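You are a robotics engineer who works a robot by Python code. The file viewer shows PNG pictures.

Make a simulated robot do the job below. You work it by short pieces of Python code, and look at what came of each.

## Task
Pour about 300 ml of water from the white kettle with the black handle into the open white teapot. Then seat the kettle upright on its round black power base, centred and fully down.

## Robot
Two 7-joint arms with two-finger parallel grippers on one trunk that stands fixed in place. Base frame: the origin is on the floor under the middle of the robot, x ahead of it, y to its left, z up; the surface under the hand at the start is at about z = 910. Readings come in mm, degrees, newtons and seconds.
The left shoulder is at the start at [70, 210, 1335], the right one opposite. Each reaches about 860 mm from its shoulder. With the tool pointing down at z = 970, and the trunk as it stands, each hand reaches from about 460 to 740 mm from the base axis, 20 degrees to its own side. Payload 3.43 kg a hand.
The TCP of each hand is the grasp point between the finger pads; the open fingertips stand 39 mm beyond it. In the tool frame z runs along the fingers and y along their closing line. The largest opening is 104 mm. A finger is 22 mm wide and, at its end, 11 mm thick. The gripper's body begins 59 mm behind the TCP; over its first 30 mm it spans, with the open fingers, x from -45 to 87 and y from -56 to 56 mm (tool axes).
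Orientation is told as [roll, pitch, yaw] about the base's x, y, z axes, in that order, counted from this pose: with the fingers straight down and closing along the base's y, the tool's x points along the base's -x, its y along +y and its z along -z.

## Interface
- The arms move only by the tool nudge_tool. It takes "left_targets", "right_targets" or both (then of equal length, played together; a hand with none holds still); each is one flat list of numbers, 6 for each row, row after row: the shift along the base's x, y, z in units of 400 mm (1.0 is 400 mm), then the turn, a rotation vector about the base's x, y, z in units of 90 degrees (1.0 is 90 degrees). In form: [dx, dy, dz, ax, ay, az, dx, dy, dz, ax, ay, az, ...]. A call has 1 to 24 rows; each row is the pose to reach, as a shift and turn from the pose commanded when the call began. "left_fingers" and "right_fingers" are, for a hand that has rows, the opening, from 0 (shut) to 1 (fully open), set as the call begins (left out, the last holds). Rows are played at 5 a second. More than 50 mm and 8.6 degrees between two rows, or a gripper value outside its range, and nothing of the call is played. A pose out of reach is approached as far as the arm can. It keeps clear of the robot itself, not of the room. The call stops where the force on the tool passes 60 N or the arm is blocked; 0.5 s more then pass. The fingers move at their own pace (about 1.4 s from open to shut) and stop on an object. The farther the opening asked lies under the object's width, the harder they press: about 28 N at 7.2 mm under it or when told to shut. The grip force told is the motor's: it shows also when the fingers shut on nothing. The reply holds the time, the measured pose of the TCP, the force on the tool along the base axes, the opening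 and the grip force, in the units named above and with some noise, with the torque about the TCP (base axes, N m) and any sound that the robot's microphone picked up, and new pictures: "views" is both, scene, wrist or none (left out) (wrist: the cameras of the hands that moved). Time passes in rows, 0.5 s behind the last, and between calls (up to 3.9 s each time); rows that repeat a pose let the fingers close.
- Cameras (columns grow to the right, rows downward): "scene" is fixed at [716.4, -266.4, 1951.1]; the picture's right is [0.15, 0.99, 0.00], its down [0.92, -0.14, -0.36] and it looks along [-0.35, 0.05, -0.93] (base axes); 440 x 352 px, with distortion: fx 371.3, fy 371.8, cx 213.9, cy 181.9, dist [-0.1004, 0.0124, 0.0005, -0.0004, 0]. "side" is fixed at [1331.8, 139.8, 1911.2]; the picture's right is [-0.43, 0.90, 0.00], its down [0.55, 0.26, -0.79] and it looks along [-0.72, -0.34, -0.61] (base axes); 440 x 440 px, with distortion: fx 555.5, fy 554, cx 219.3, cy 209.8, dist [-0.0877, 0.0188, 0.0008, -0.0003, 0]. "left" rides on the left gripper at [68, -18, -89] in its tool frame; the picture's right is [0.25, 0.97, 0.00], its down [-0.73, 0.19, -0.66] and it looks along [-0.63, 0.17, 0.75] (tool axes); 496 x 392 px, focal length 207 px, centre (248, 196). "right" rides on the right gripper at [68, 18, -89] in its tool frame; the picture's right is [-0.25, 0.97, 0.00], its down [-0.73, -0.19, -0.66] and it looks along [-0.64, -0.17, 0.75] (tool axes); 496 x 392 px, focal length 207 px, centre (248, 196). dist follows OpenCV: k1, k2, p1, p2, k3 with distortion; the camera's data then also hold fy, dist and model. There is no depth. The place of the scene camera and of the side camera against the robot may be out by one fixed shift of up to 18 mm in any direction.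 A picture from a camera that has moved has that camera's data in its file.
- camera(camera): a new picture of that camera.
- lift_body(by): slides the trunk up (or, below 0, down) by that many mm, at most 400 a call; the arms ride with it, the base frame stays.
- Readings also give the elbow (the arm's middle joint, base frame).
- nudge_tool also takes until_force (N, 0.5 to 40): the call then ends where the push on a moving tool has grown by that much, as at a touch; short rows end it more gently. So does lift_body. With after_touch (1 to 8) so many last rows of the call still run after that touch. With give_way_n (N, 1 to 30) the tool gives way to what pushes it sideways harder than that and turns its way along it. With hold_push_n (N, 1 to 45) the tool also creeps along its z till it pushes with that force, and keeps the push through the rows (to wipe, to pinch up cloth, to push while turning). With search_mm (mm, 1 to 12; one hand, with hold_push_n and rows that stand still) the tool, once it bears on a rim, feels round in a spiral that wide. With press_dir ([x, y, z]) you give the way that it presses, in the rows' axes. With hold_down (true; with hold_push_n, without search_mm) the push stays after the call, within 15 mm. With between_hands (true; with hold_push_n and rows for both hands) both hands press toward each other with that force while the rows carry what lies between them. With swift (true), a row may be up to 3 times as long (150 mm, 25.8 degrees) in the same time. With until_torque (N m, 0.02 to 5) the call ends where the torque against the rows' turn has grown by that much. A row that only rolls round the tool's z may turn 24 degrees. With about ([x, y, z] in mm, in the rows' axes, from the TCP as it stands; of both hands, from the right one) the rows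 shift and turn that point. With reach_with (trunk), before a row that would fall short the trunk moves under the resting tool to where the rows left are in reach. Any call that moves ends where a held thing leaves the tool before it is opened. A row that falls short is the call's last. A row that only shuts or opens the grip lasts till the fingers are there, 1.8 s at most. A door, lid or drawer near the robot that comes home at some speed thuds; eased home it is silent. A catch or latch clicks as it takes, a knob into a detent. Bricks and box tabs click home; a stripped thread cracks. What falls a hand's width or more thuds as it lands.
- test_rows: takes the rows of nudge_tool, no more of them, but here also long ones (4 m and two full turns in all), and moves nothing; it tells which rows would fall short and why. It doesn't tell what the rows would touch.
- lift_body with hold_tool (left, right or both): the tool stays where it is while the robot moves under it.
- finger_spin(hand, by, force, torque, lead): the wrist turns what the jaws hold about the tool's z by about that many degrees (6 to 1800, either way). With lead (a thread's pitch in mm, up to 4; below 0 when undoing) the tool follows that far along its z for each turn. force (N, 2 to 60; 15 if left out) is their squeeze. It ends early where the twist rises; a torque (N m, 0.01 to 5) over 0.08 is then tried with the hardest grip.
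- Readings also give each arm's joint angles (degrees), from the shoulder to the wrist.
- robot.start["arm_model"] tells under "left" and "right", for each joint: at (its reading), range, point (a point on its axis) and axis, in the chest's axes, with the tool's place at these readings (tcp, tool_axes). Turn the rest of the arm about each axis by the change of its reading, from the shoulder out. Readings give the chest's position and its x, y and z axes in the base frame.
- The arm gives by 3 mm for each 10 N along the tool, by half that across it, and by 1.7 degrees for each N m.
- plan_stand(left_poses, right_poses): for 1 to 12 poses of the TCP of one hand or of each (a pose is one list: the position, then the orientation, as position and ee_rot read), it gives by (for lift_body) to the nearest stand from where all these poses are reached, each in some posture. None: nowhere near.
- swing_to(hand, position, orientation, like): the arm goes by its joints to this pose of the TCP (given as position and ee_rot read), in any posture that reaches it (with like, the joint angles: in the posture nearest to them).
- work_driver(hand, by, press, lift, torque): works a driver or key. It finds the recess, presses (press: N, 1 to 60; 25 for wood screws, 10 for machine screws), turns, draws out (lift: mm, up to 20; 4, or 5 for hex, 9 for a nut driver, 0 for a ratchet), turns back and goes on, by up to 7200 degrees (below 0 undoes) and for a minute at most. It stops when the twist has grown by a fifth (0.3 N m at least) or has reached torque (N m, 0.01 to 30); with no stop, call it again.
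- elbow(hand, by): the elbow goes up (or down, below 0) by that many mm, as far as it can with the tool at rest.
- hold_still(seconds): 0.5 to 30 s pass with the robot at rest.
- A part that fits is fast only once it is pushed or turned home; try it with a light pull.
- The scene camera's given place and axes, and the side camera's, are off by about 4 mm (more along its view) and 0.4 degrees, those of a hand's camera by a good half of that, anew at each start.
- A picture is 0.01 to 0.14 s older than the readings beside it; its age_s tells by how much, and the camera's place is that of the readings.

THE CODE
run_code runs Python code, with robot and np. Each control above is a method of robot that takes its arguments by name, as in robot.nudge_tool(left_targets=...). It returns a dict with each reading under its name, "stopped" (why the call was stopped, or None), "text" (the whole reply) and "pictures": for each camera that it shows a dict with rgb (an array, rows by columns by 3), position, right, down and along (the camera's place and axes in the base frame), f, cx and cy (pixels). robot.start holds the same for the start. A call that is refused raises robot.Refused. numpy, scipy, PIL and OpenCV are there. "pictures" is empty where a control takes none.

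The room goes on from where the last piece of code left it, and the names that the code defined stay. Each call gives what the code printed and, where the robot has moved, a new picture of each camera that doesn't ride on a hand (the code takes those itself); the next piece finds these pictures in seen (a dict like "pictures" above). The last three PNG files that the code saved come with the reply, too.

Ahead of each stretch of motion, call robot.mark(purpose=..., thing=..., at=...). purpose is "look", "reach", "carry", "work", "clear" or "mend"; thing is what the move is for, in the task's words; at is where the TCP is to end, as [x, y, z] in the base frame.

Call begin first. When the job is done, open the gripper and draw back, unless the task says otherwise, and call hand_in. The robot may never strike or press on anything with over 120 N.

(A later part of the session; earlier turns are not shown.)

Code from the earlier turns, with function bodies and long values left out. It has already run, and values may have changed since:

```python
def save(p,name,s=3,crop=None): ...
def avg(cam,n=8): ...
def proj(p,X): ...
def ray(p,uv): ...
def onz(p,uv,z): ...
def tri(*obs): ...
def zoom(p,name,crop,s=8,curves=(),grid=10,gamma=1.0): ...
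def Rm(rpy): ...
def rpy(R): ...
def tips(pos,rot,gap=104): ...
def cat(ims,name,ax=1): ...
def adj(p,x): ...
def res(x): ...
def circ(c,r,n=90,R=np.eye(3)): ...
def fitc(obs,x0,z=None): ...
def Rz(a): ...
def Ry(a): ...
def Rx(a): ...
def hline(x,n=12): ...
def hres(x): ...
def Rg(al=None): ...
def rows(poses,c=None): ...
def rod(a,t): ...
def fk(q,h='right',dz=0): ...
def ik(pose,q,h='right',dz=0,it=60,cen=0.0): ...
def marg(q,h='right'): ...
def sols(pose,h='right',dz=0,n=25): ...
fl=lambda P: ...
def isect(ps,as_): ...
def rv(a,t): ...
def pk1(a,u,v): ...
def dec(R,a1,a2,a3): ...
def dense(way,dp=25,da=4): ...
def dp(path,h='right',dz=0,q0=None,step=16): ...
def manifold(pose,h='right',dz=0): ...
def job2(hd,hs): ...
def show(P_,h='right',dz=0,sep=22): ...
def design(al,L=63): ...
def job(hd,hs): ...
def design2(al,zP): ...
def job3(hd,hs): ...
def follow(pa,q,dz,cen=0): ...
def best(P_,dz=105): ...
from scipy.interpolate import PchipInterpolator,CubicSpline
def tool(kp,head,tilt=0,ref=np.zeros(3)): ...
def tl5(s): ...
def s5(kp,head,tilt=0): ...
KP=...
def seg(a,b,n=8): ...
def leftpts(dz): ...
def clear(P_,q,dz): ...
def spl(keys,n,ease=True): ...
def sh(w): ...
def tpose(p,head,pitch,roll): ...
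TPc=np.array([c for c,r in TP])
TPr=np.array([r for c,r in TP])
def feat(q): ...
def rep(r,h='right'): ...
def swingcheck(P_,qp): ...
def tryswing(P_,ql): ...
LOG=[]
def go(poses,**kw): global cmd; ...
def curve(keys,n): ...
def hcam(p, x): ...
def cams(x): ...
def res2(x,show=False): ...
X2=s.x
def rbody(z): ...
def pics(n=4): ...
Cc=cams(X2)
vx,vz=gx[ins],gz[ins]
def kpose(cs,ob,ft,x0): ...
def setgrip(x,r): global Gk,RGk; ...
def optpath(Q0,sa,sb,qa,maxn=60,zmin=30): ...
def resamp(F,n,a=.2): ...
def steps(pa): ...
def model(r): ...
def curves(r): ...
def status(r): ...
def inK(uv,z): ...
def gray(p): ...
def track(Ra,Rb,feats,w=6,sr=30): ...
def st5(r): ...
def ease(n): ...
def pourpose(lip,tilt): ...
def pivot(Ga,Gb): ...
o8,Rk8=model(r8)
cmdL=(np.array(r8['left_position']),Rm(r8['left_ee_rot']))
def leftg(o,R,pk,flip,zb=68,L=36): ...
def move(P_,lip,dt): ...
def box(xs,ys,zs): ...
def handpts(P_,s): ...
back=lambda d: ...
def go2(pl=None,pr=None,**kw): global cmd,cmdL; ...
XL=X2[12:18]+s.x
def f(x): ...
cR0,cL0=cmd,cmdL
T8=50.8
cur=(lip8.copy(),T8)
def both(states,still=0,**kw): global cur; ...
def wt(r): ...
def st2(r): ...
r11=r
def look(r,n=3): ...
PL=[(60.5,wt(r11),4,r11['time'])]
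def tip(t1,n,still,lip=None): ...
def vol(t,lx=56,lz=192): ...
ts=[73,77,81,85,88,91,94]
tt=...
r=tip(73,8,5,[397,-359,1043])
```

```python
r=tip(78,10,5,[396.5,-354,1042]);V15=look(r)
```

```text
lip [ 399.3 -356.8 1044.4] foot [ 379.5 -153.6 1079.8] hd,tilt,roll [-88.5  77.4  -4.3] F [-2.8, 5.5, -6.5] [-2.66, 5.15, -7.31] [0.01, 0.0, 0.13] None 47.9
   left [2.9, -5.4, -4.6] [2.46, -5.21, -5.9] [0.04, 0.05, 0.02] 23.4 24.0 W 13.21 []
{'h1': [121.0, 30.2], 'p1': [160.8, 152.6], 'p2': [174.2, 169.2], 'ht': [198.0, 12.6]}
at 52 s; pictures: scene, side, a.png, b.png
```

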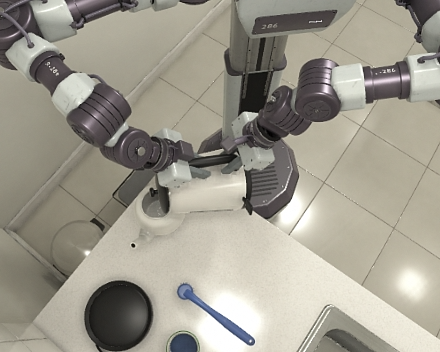

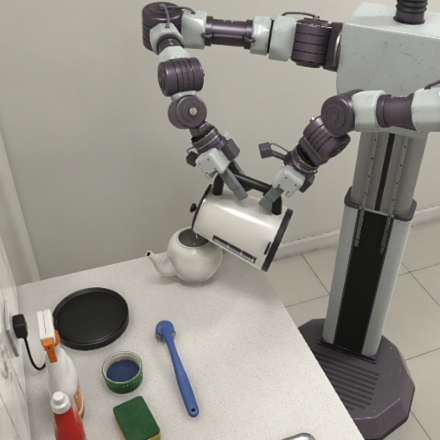

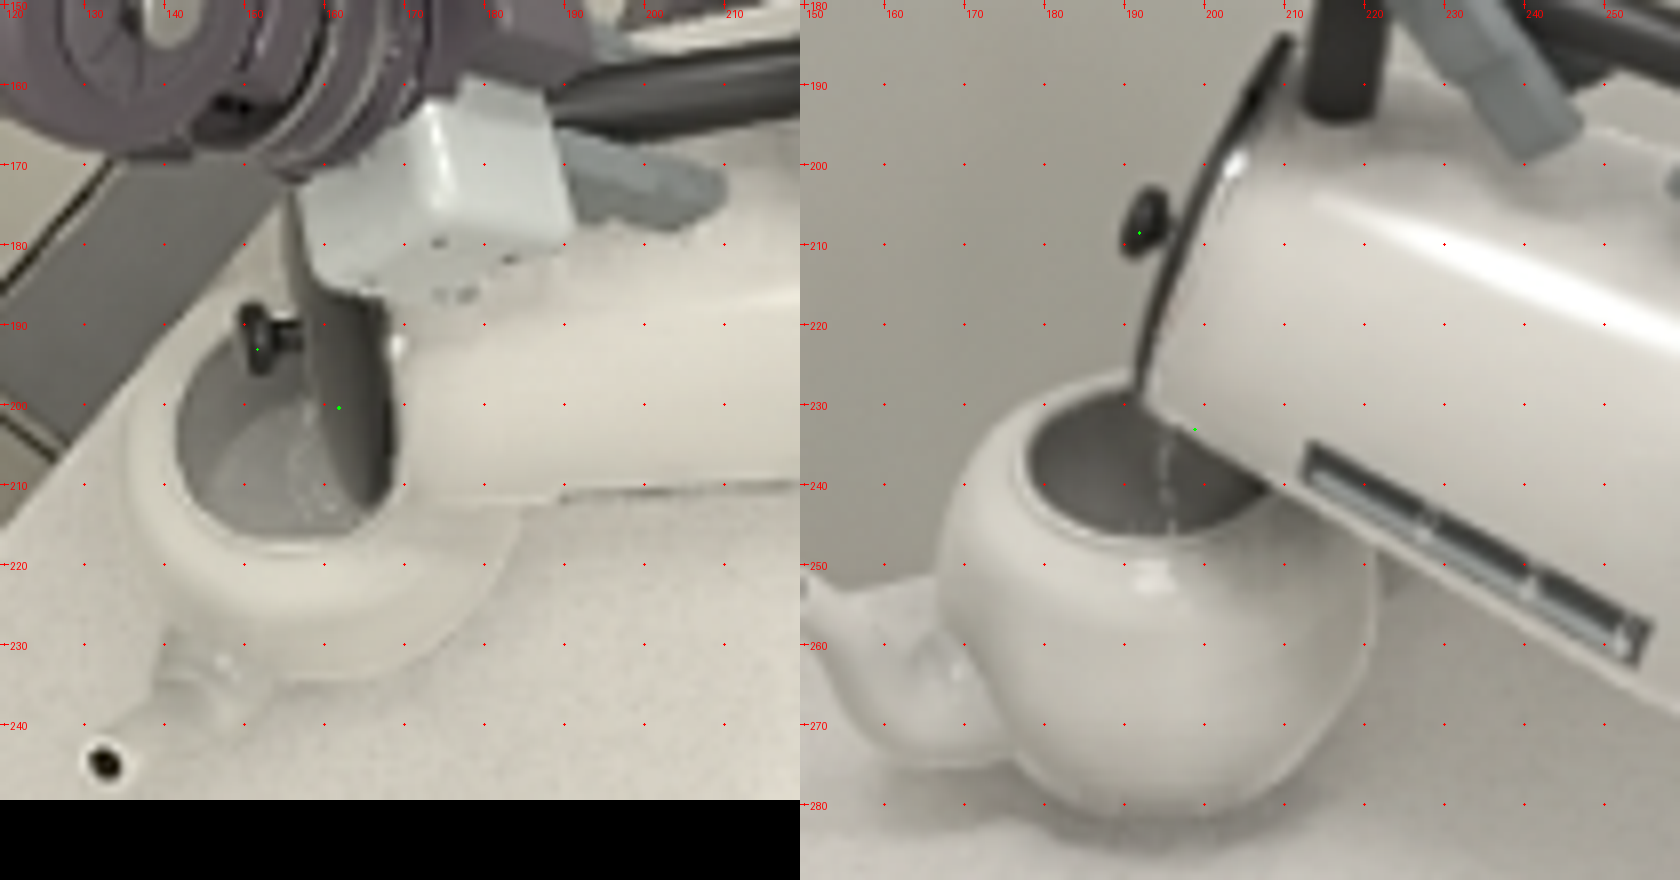

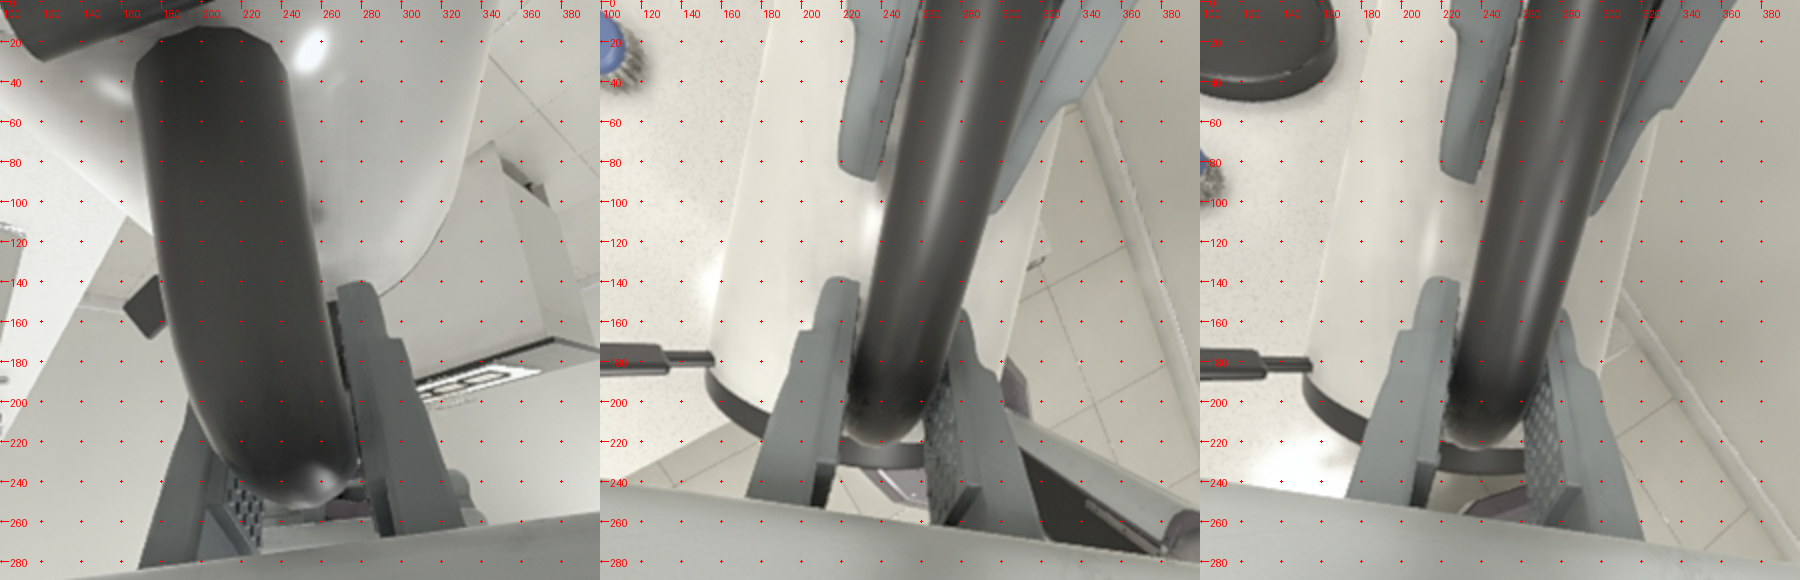

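```python
Sa,Da,_=pics(6)
r=tip(84,12,10,[396.5,-350,1041]);Sb,Db,_=pics(6)
def zt(S): return zoom(S,None,(136,182,178,224),18,gamma=1,grid=5)
cat([zt(Cc['S']),zt(Sa),zt(Sb)],'c.png')
V16=look(r)
```

```text
lip [ 399.8 -352.3 1042.2] foot [ 380.6 -154.  1099.1] hd,tilt,roll [-92.7  83.5  -8.5] F [-1.0, 4.3, -4.8] [-1.35, 3.45, -5.29] [-0.03, -0.01, 0.19] None 66.4
   left [2.0, -3.5, -6.2] [1.42, -3.26, -6.66] [0.0, -0.06, -0.08] 23.4 24.0 W 11.95 []
{'h1': [119.0, 30.0], 'p1': [160.0, 151.0], 'p2': [173.4, 167.2], 'ht': [197.2, 11.2]}
at 76 s; pictures: scene, side, a.png, b.png
```

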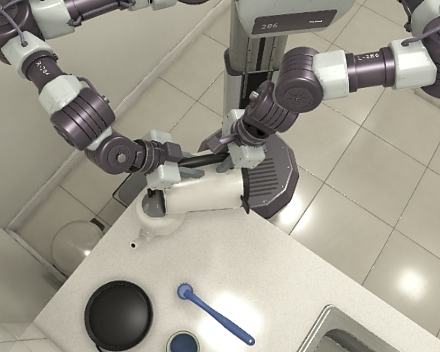

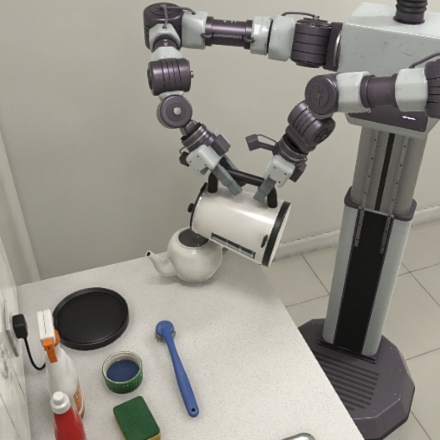

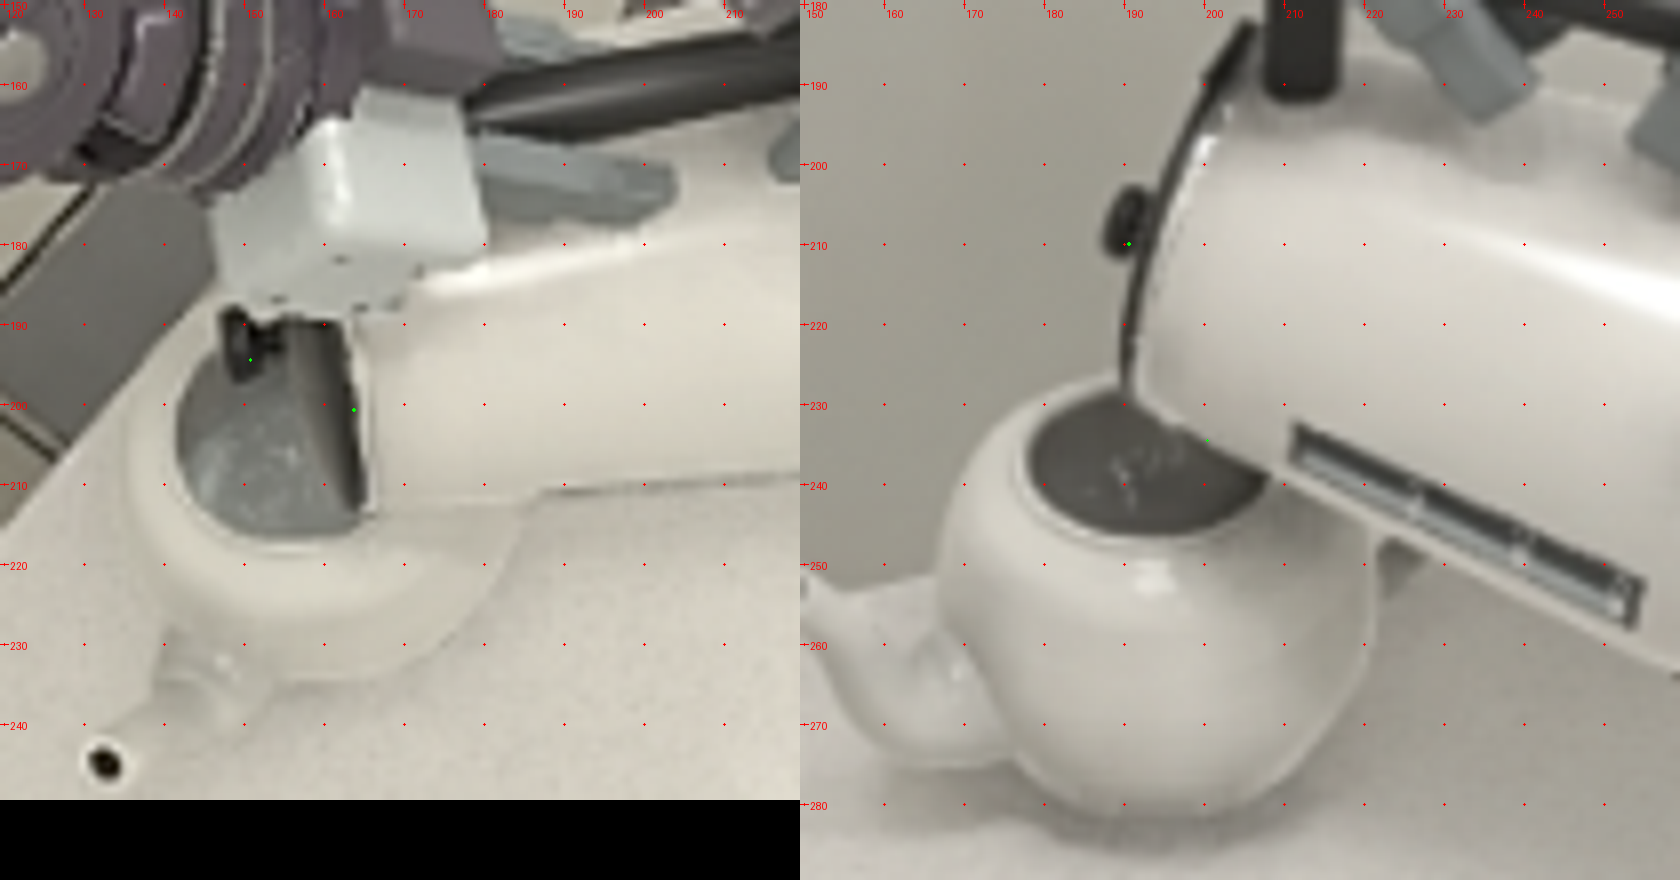

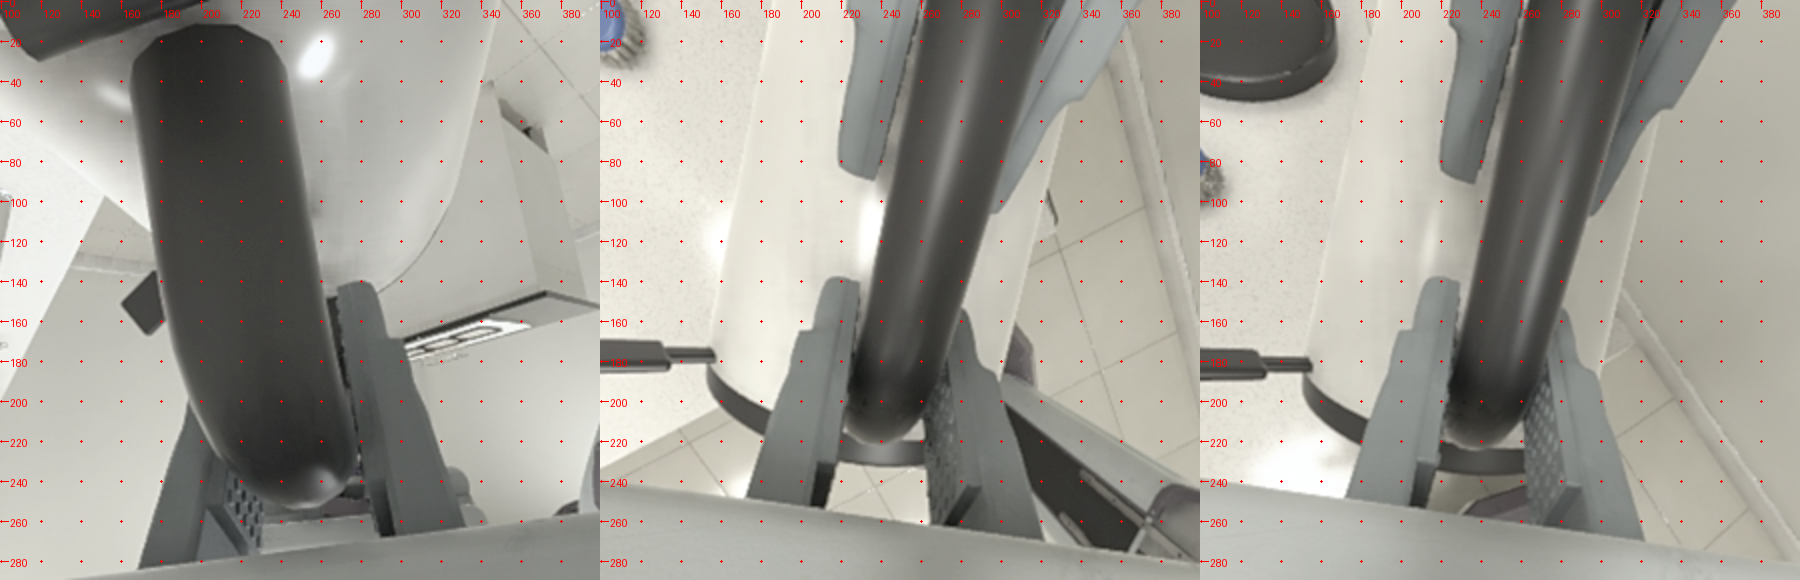

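```python
r=robot.hold_still(seconds=4);st2(r);PL.append((83.5,wt(r),20,r['time']));print(PL)
Sn=adj(seen['scene'],X2[:6]);Dn=adj(seen['side'],X2[6:12])
cat([zt(Cc['S']),zt(Sa),zt(Sn)],'a.png');zoom(Dn,'b.png',(150,180,300,300),8,gamma=.8)
print([(q['time'],q['left_ft_force'][2],q.get('left_mean force',[0,0,None])[2],q['right_ft_force'][2],q.get('right_mean force',[0,0,None])[2]) for q in LOG])
```

```text
lip [ 399.8 -352.3 1042.3] foot [ 381.1 -154.  1099.2] hd,tilt,roll [-92.2  83.5  -7.9] F [-0.9, 3.5, -5.0] [-1.67, 3.77, -4.83] [0.01, -0.02, 0.16] None 84.2
   left [1.7, -3.6, -5.9] [1.69, -3.7, -6.47] [-0.02, -0.02, -0.11] 23.4 24.0 W 11.3 []
[(60.5, 12.85, 4, 36.7), (np.float64(64.6), 12.72, 5, 39.4), (np.float64(68.7), 12.87, 5, 42.1), (np.float64(72.4), 13.08, 5, 44.8), (np.float64(77.4), 13.21, 5, 47.9), (np.float64(83.5), 11.95, 10, 66.4), (83.5, 11.3, 20, 84.2)]
[(10.1, 0.0, None, 0.4, None), (12.9, 0.0, None, -0.7, None), (13.5, -0.4, None, -0.7, None), (14.2, 0.2, 0.01, 0.4, 0.21), (16.3, -0.1, None, -12.5, None), (21.8, 0.1, None, -12.1, None), (25.7, 0.3, -0.02, -13.5, -12.5), (31.7, 0.3, None, -12.7, None), (32.6, 0.1, None, -13.2, None), (33.8, 0.3, -0.23, -13.0, -12.7), (36.7, -0.8, -1.52, -11.5, -11.33), (39.4, -3.4, -2.41, -11.0, -10.31), (42.1, -3.9, -4.0, -8.6, -8.87), (44.8, -3.3, -4.33, -8.3, -8.75), (47.9, -4.6, -5.9, -6.5, -7.31), (66.4, -6.2, -6.66, -4.8, -5.29)]
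at 84 s; pictures: scene, side, b.png
```

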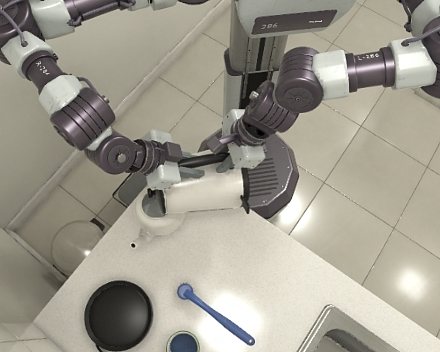

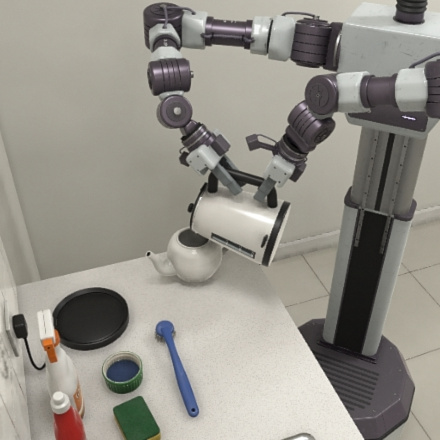

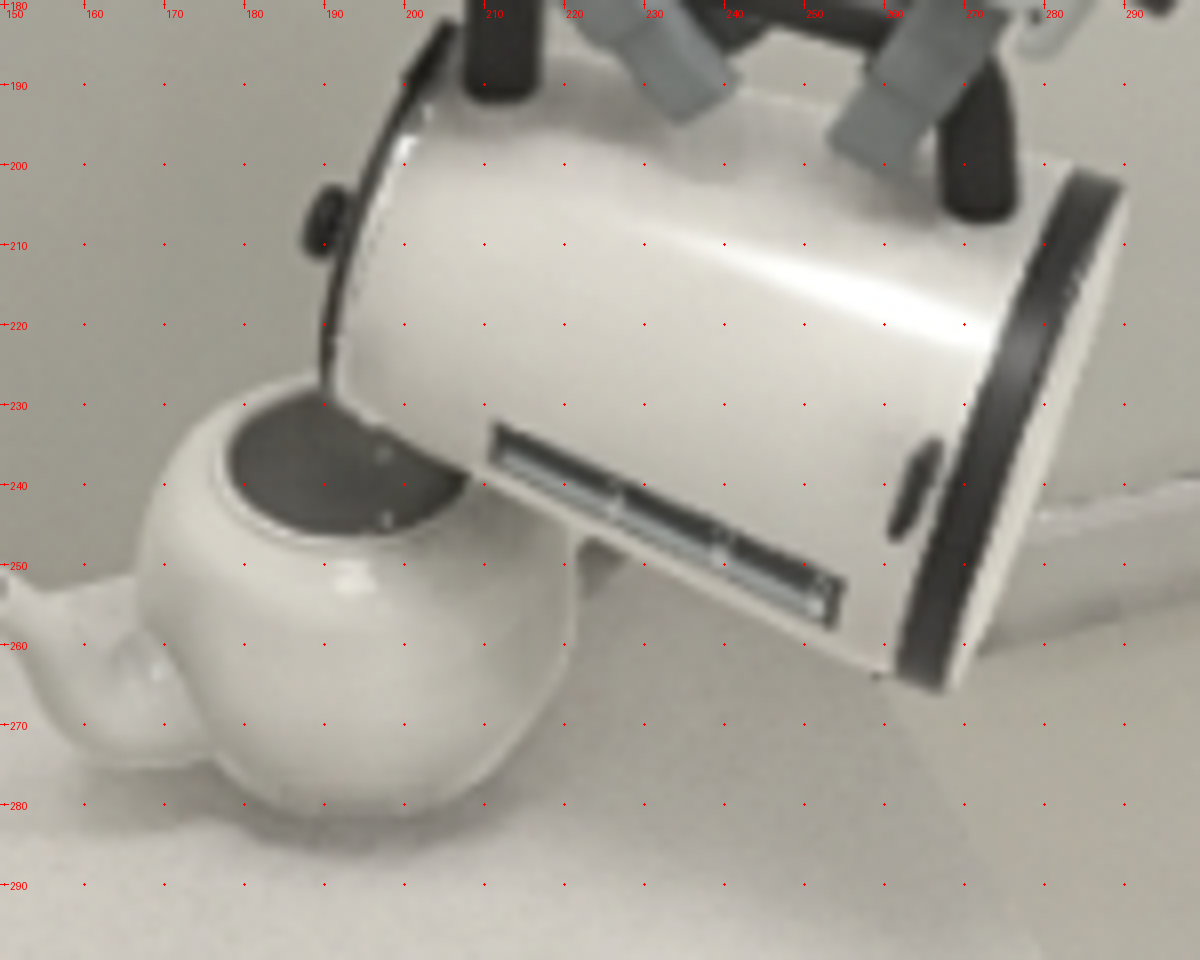

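```python
r=tip(88.5,12,12,[396.5,-348,1040.5])
for sec in(2,4):
    r=robot.hold_still(seconds=sec);st2(r);PL.append((88,wt(r),sec*5,r['time']))
Dn=adj(avg('side',1),X2[6:12]);Sn=adj(avg('scene',1),X2[:6])
cat([zoom(Sn,None,(120,150,220,250),8,gamma=.8),zoom(Dn,None,(150,180,300,300),7,gamma=.8)],'b.png')
```

```text
lip [ 399.2 -351.7 1043.8] foot [ 380.6 -158.3 1115.5] hd,tilt,roll [-107.    87.7  -22.9] F [-1.5, 2.3, -3.6] [-1.7, 3.26, -4.04] [-0.01, 0.07, 0.02] None 93.5
   left [1.4, -3.0, -6.9] [1.68, -3.2, -6.97] [-0.04, -0.06, 0.02] 23.4 24.0 W 11.01 []
lip [ 399.1 -351.4 1043.7] foot [ 380.6 -158.1 1115.7] hd,tilt,roll [-108.    87.7  -23.9] F [-1.5, 3.6, -3.5] [-1.64, 3.38, -3.81] [-0.05, 0.02, 0.03] None 95.9
   left [1.1, -4.0, -7.7] [1.7, -3.36, -6.59] [-0.02, 0.0, 0.06] 23.4 24.0 W 10.4 []
lip [ 399.2 -351.4 1043.7] foot [ 380.8 -158.  1115.7] hd,tilt,roll [-106.6   87.8  -22.3] F [-2.3, 4.2, -3.3] [-1.48, 3.28, -3.75] [-0.01, 0.02, 0.04] None 100.1
   left [2.5, -2.9, -6.7] [1.58, -3.2, -6.76] [-0.04, -0.04, 0.04] 23.4 24.0 W 10.51 []
at 101 s; pictures: scene, side, b.png
```

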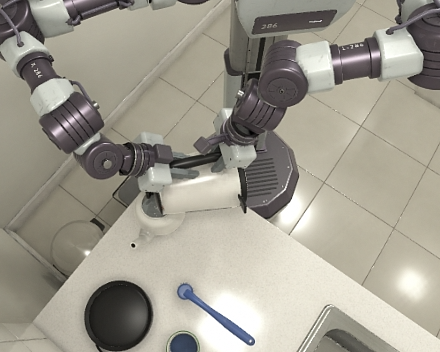

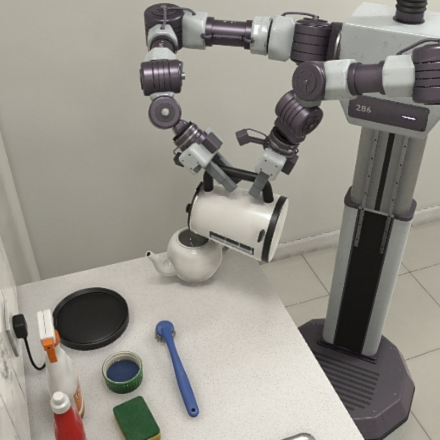

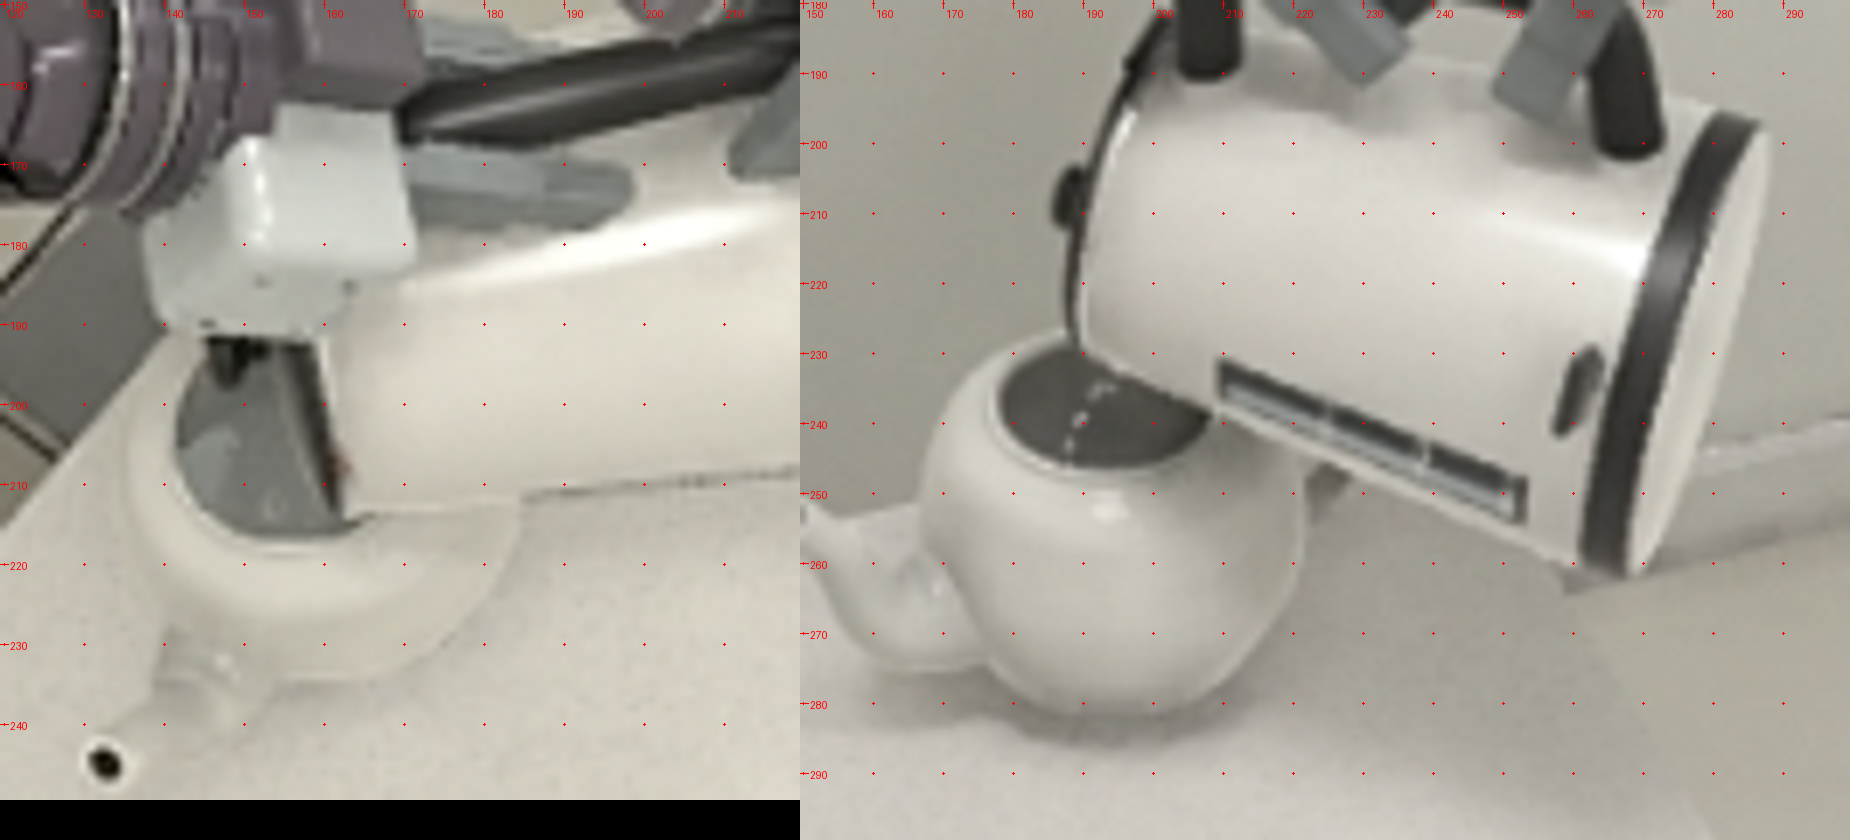

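```python
r=tip(90.5,6,14,[396.5,-342.5,1040])
Dm=adj(avg('side',1),X2[6:12])
r=robot.hold_still(seconds=5);st2(r);PL.append((90,wt(r),25,r['time']))
Dn=adj(avg('side',1),X2[6:12])
cat([zoom(Dm,None,(150,180,250,300),8,gamma=.8),zoom(Dn,None,(150,180,250,300),8,gamma=.8)],'b.png')
```

```text
lip [ 399.1 -345.3 1043. ] foot [ 381.  -154.7 1122.1] hd,tilt,roll [-176.6   89.1  -92.4] F [-3.1, 4.5, -1.7] [-2.3, 3.65, -2.06] [-0.02, -0.06, 0.1] None 109.4
   left [2.5, -3.7, -9.1] [2.21, -3.8, -8.38] [0.06, 0.05, 0.01] 23.4 24.0 W 10.44 []
lip [ 399.2 -345.3 1043.1] foot [ 381.1 -154.7 1122.2] hd,tilt,roll [-176.6   89.1  -92.4] F [-2.5, 3.1, -2.5] [-2.13, 3.67, -1.76] [-0.06, -0.01, 0.14] None 115.0
   left [2.1, -3.9, -8.2] [2.26, -3.65, -8.23] [0.08, 0.05, 0.0] 23.4 24.0 W 9.99 []
at 115 s; pictures: scene, side, b.png
```

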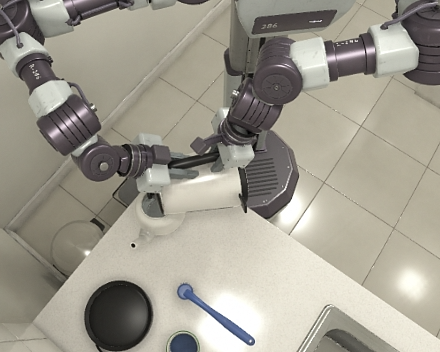

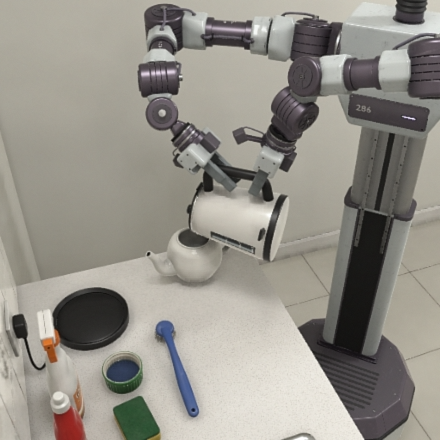

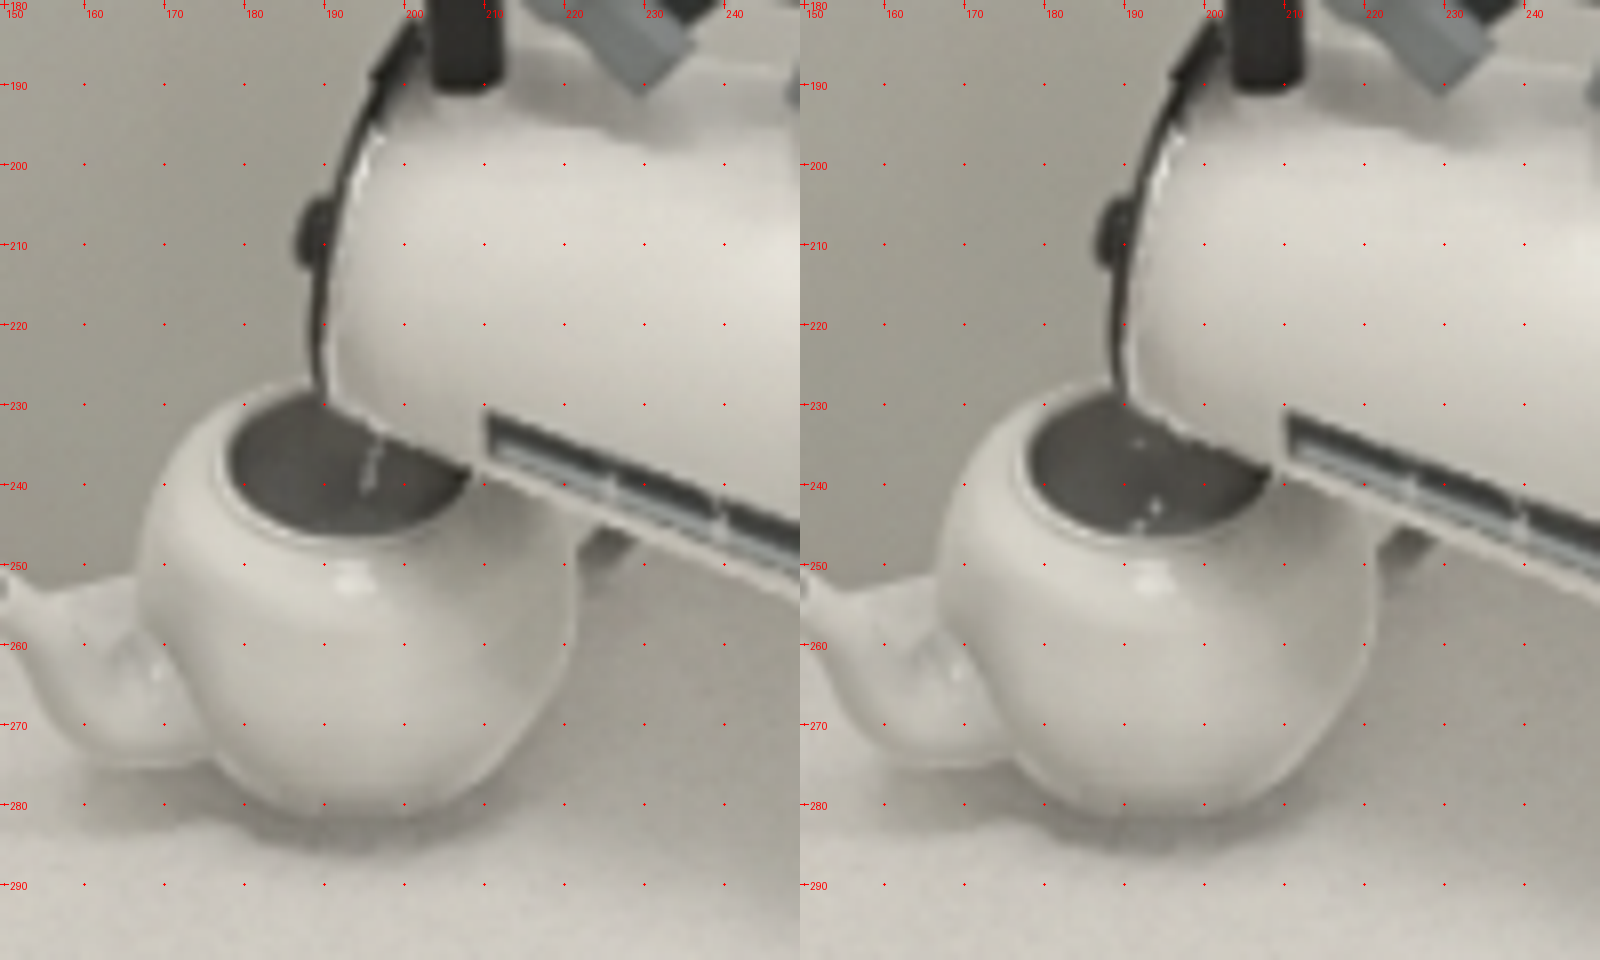

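```python
ks=np.array([np.r_[cur[0],cur[1]],[396.5,-354,1044,78],[397,-358,1054,62],[406,-346,1082,45],[423,-327,1092,30]]);d=(ks[0,3]-ks[:,3])/(ks[0,3]-ks[-1,3])
ss=PchipInterpolator(d,ks)(resamp(np.linspace(0,1,5),24,.25));sts=[(s_[:3],s_[3]) for s_ in ss]
for l,t in sts[3::4]:
    o,R=move((o8,Rk8),l,t-T8);kp=KP@R.T+o;print(round(t),round((np.linalg.norm(kp[:,None]-TPc,axis=2)-TPr).min()),kp[kp[:,2].argmin()].round())
tt=robot.test_rows(left_targets=rows([move(cL0,l,t-T8) for l,t in sts],cmdL),right_targets=rows([move(cR0,l,t-T8) for l,t in sts]))['text'];print(tt)
if tt=='every row is in reach':
    r=both(sts);st2(r)
    r=robot.hold_still(seconds=3);st2(r);r20=r;print(r['right_joint angles'],r['left_joint angles'])
    S20,D20,R20=pics(4);L20=hcam(avg('left',4),XL)
    cat([zoom(S20,None,(135,150,275,250),9,curves(r),gamma=.6),zoom(D20,None,(165,180,305,315),9,curves(r),gamma=.6)],'a.png',0)
    zoom(R20,'b.png',(90,0,360,270),5,gamma=.7,grid=10)
```

```text
85 9 [ 379. -159. 1024.]
73 12 [ 379. -174.  989.]
60 20 [ 381. -192.  961.]
48 40 [ 390. -207.  950.]
36 45 [ 404. -224.  935.]
30 45 [ 413. -231.  926.]
every row is in reach
lip [ 424.6 -327.6 1093. ] foot [ 408.6 -165.   965.6] hd,tilt,roll [-86.3  29.6  -1.6] F [-0.5, -3.5, -11.0] None [0.14, 0.07, 0.01] None 125.1
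   left [0.2, 2.9, 0.4] None [0.11, -0.04, -0.01] 23.4 24.0 W None []
lip [ 424.8 -327.7 1093.1] foot [ 408.8 -165.1  965.7] hd,tilt,roll [-86.3  29.6  -1.6] F [-0.2, -3.3, -10.2] [-0.86, -3.66, -10.34] [0.12, 0.07, 0.06] None 128.1
   left [0.8, 3.5, -0.4] [0.69, 3.74, 0.11] [0.07, 0.0, 0.03] 23.4 24.0 W 10.23 []
[104.1, 16.9, -119.1, 122.7, -71.7, -1.0, 96.7] [57.4, 30.0, -112.2, 100.8, 14.6, 10.5, -127.5]
at 128 s; pictures: scene, side, b.png
```

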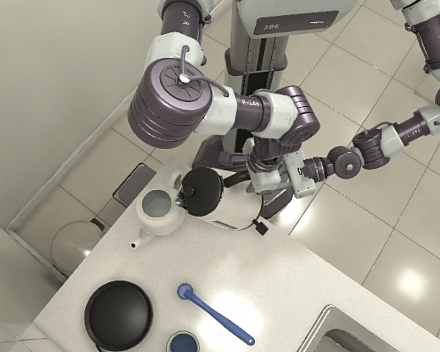

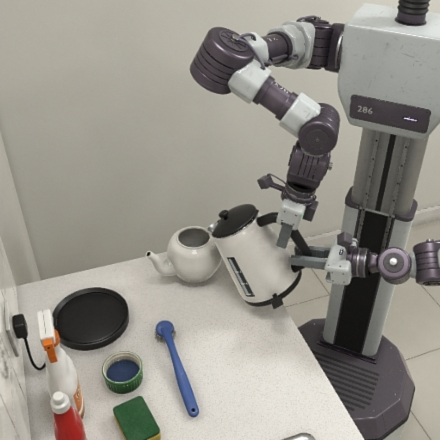

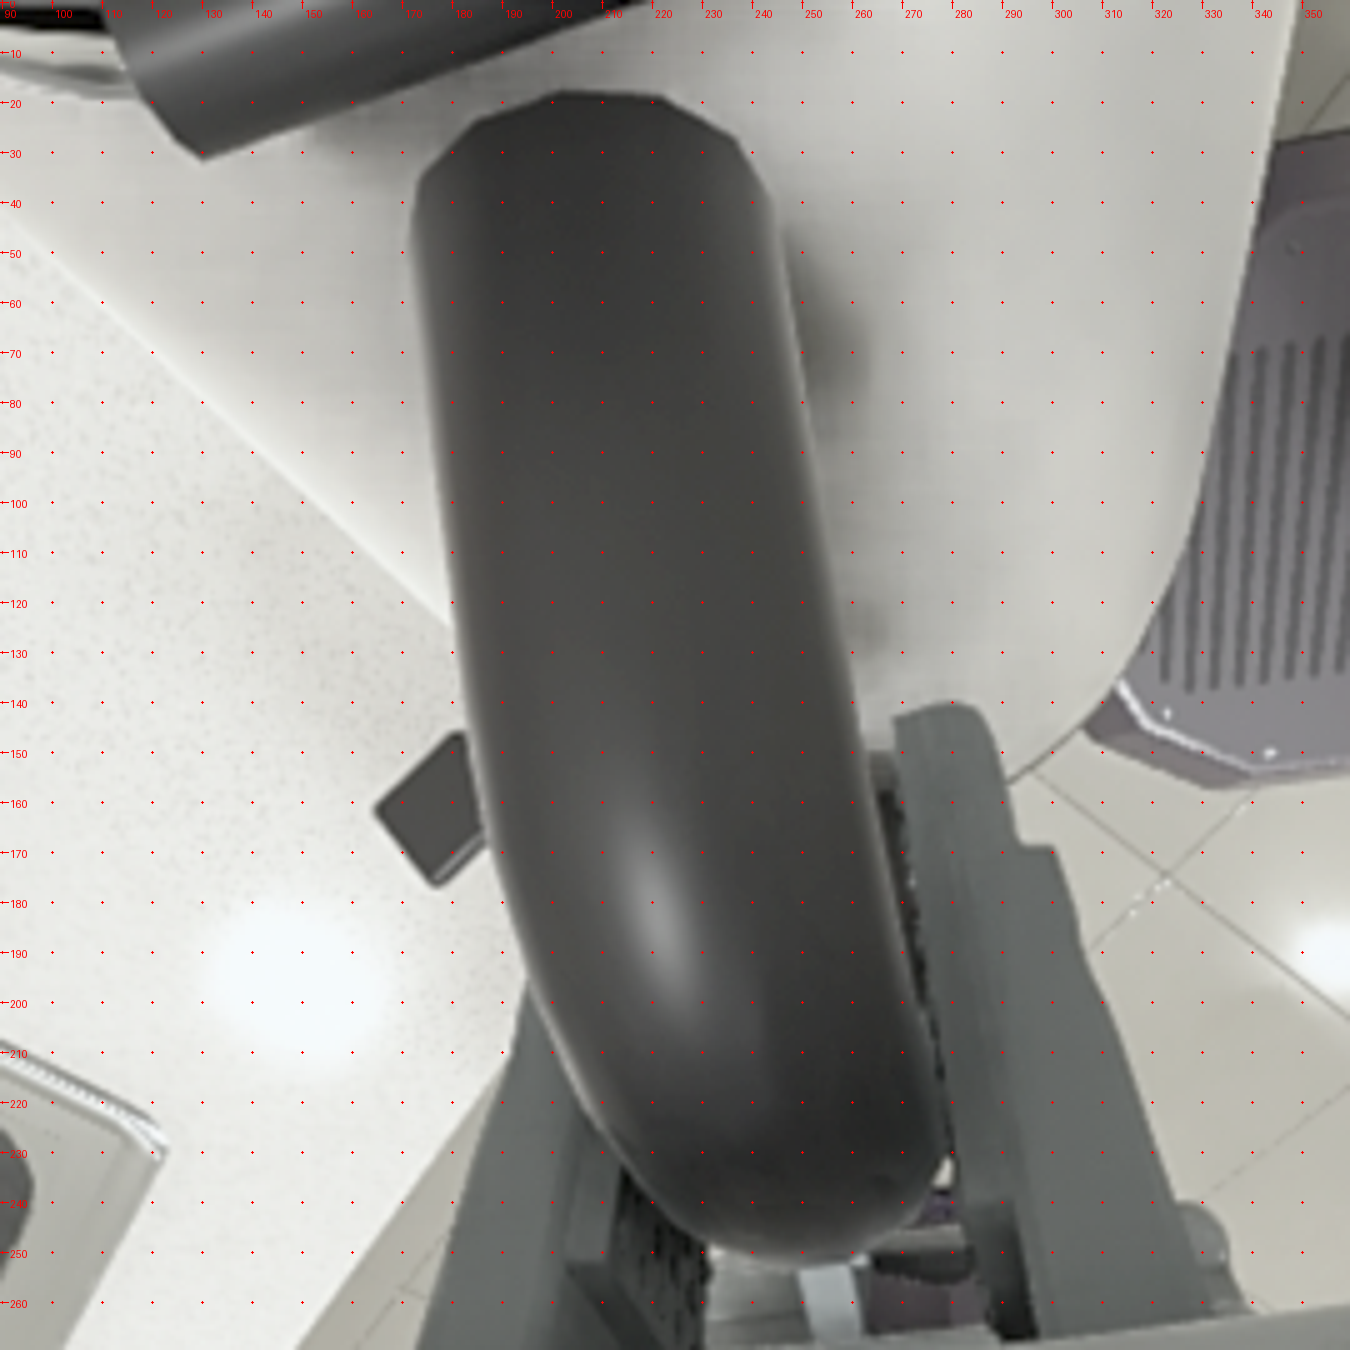

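```python
S20=adj(avg('scene',16),X2[:6]);D20=adj(avg('side',8),X2[6:12])
def zc(p,crop,s,lo,hi,cv=(),grid=5):
    q=dict(p);q['rgb']=np.clip((p['rgb'].astype(float)-lo)/(hi-lo)*255,0,255).astype(np.uint8);return zoom(q,None,crop,s,cv,grid=grid)
cat([zc(Cc['S'],(134,180,188,238),16,70,230),zc(S20,(134,180,188,238),16,70,230)],'t1.png')
cat([zc(Cc['R'],(225,65,305,150),11,30,220),zc(Cc['D'],(160,220,230,290),13,60,230)],'t2.png')
cat([zoom(S20,None,(135,150,275,250),8,curves(r20),gamma=.6),zoom(D20,None,(165,180,305,315),8,curves(r20),gamma=.6)],'t3.png',0)
```

```text
at 128 s; pictures: t1.png, t2.png, t3.png
```

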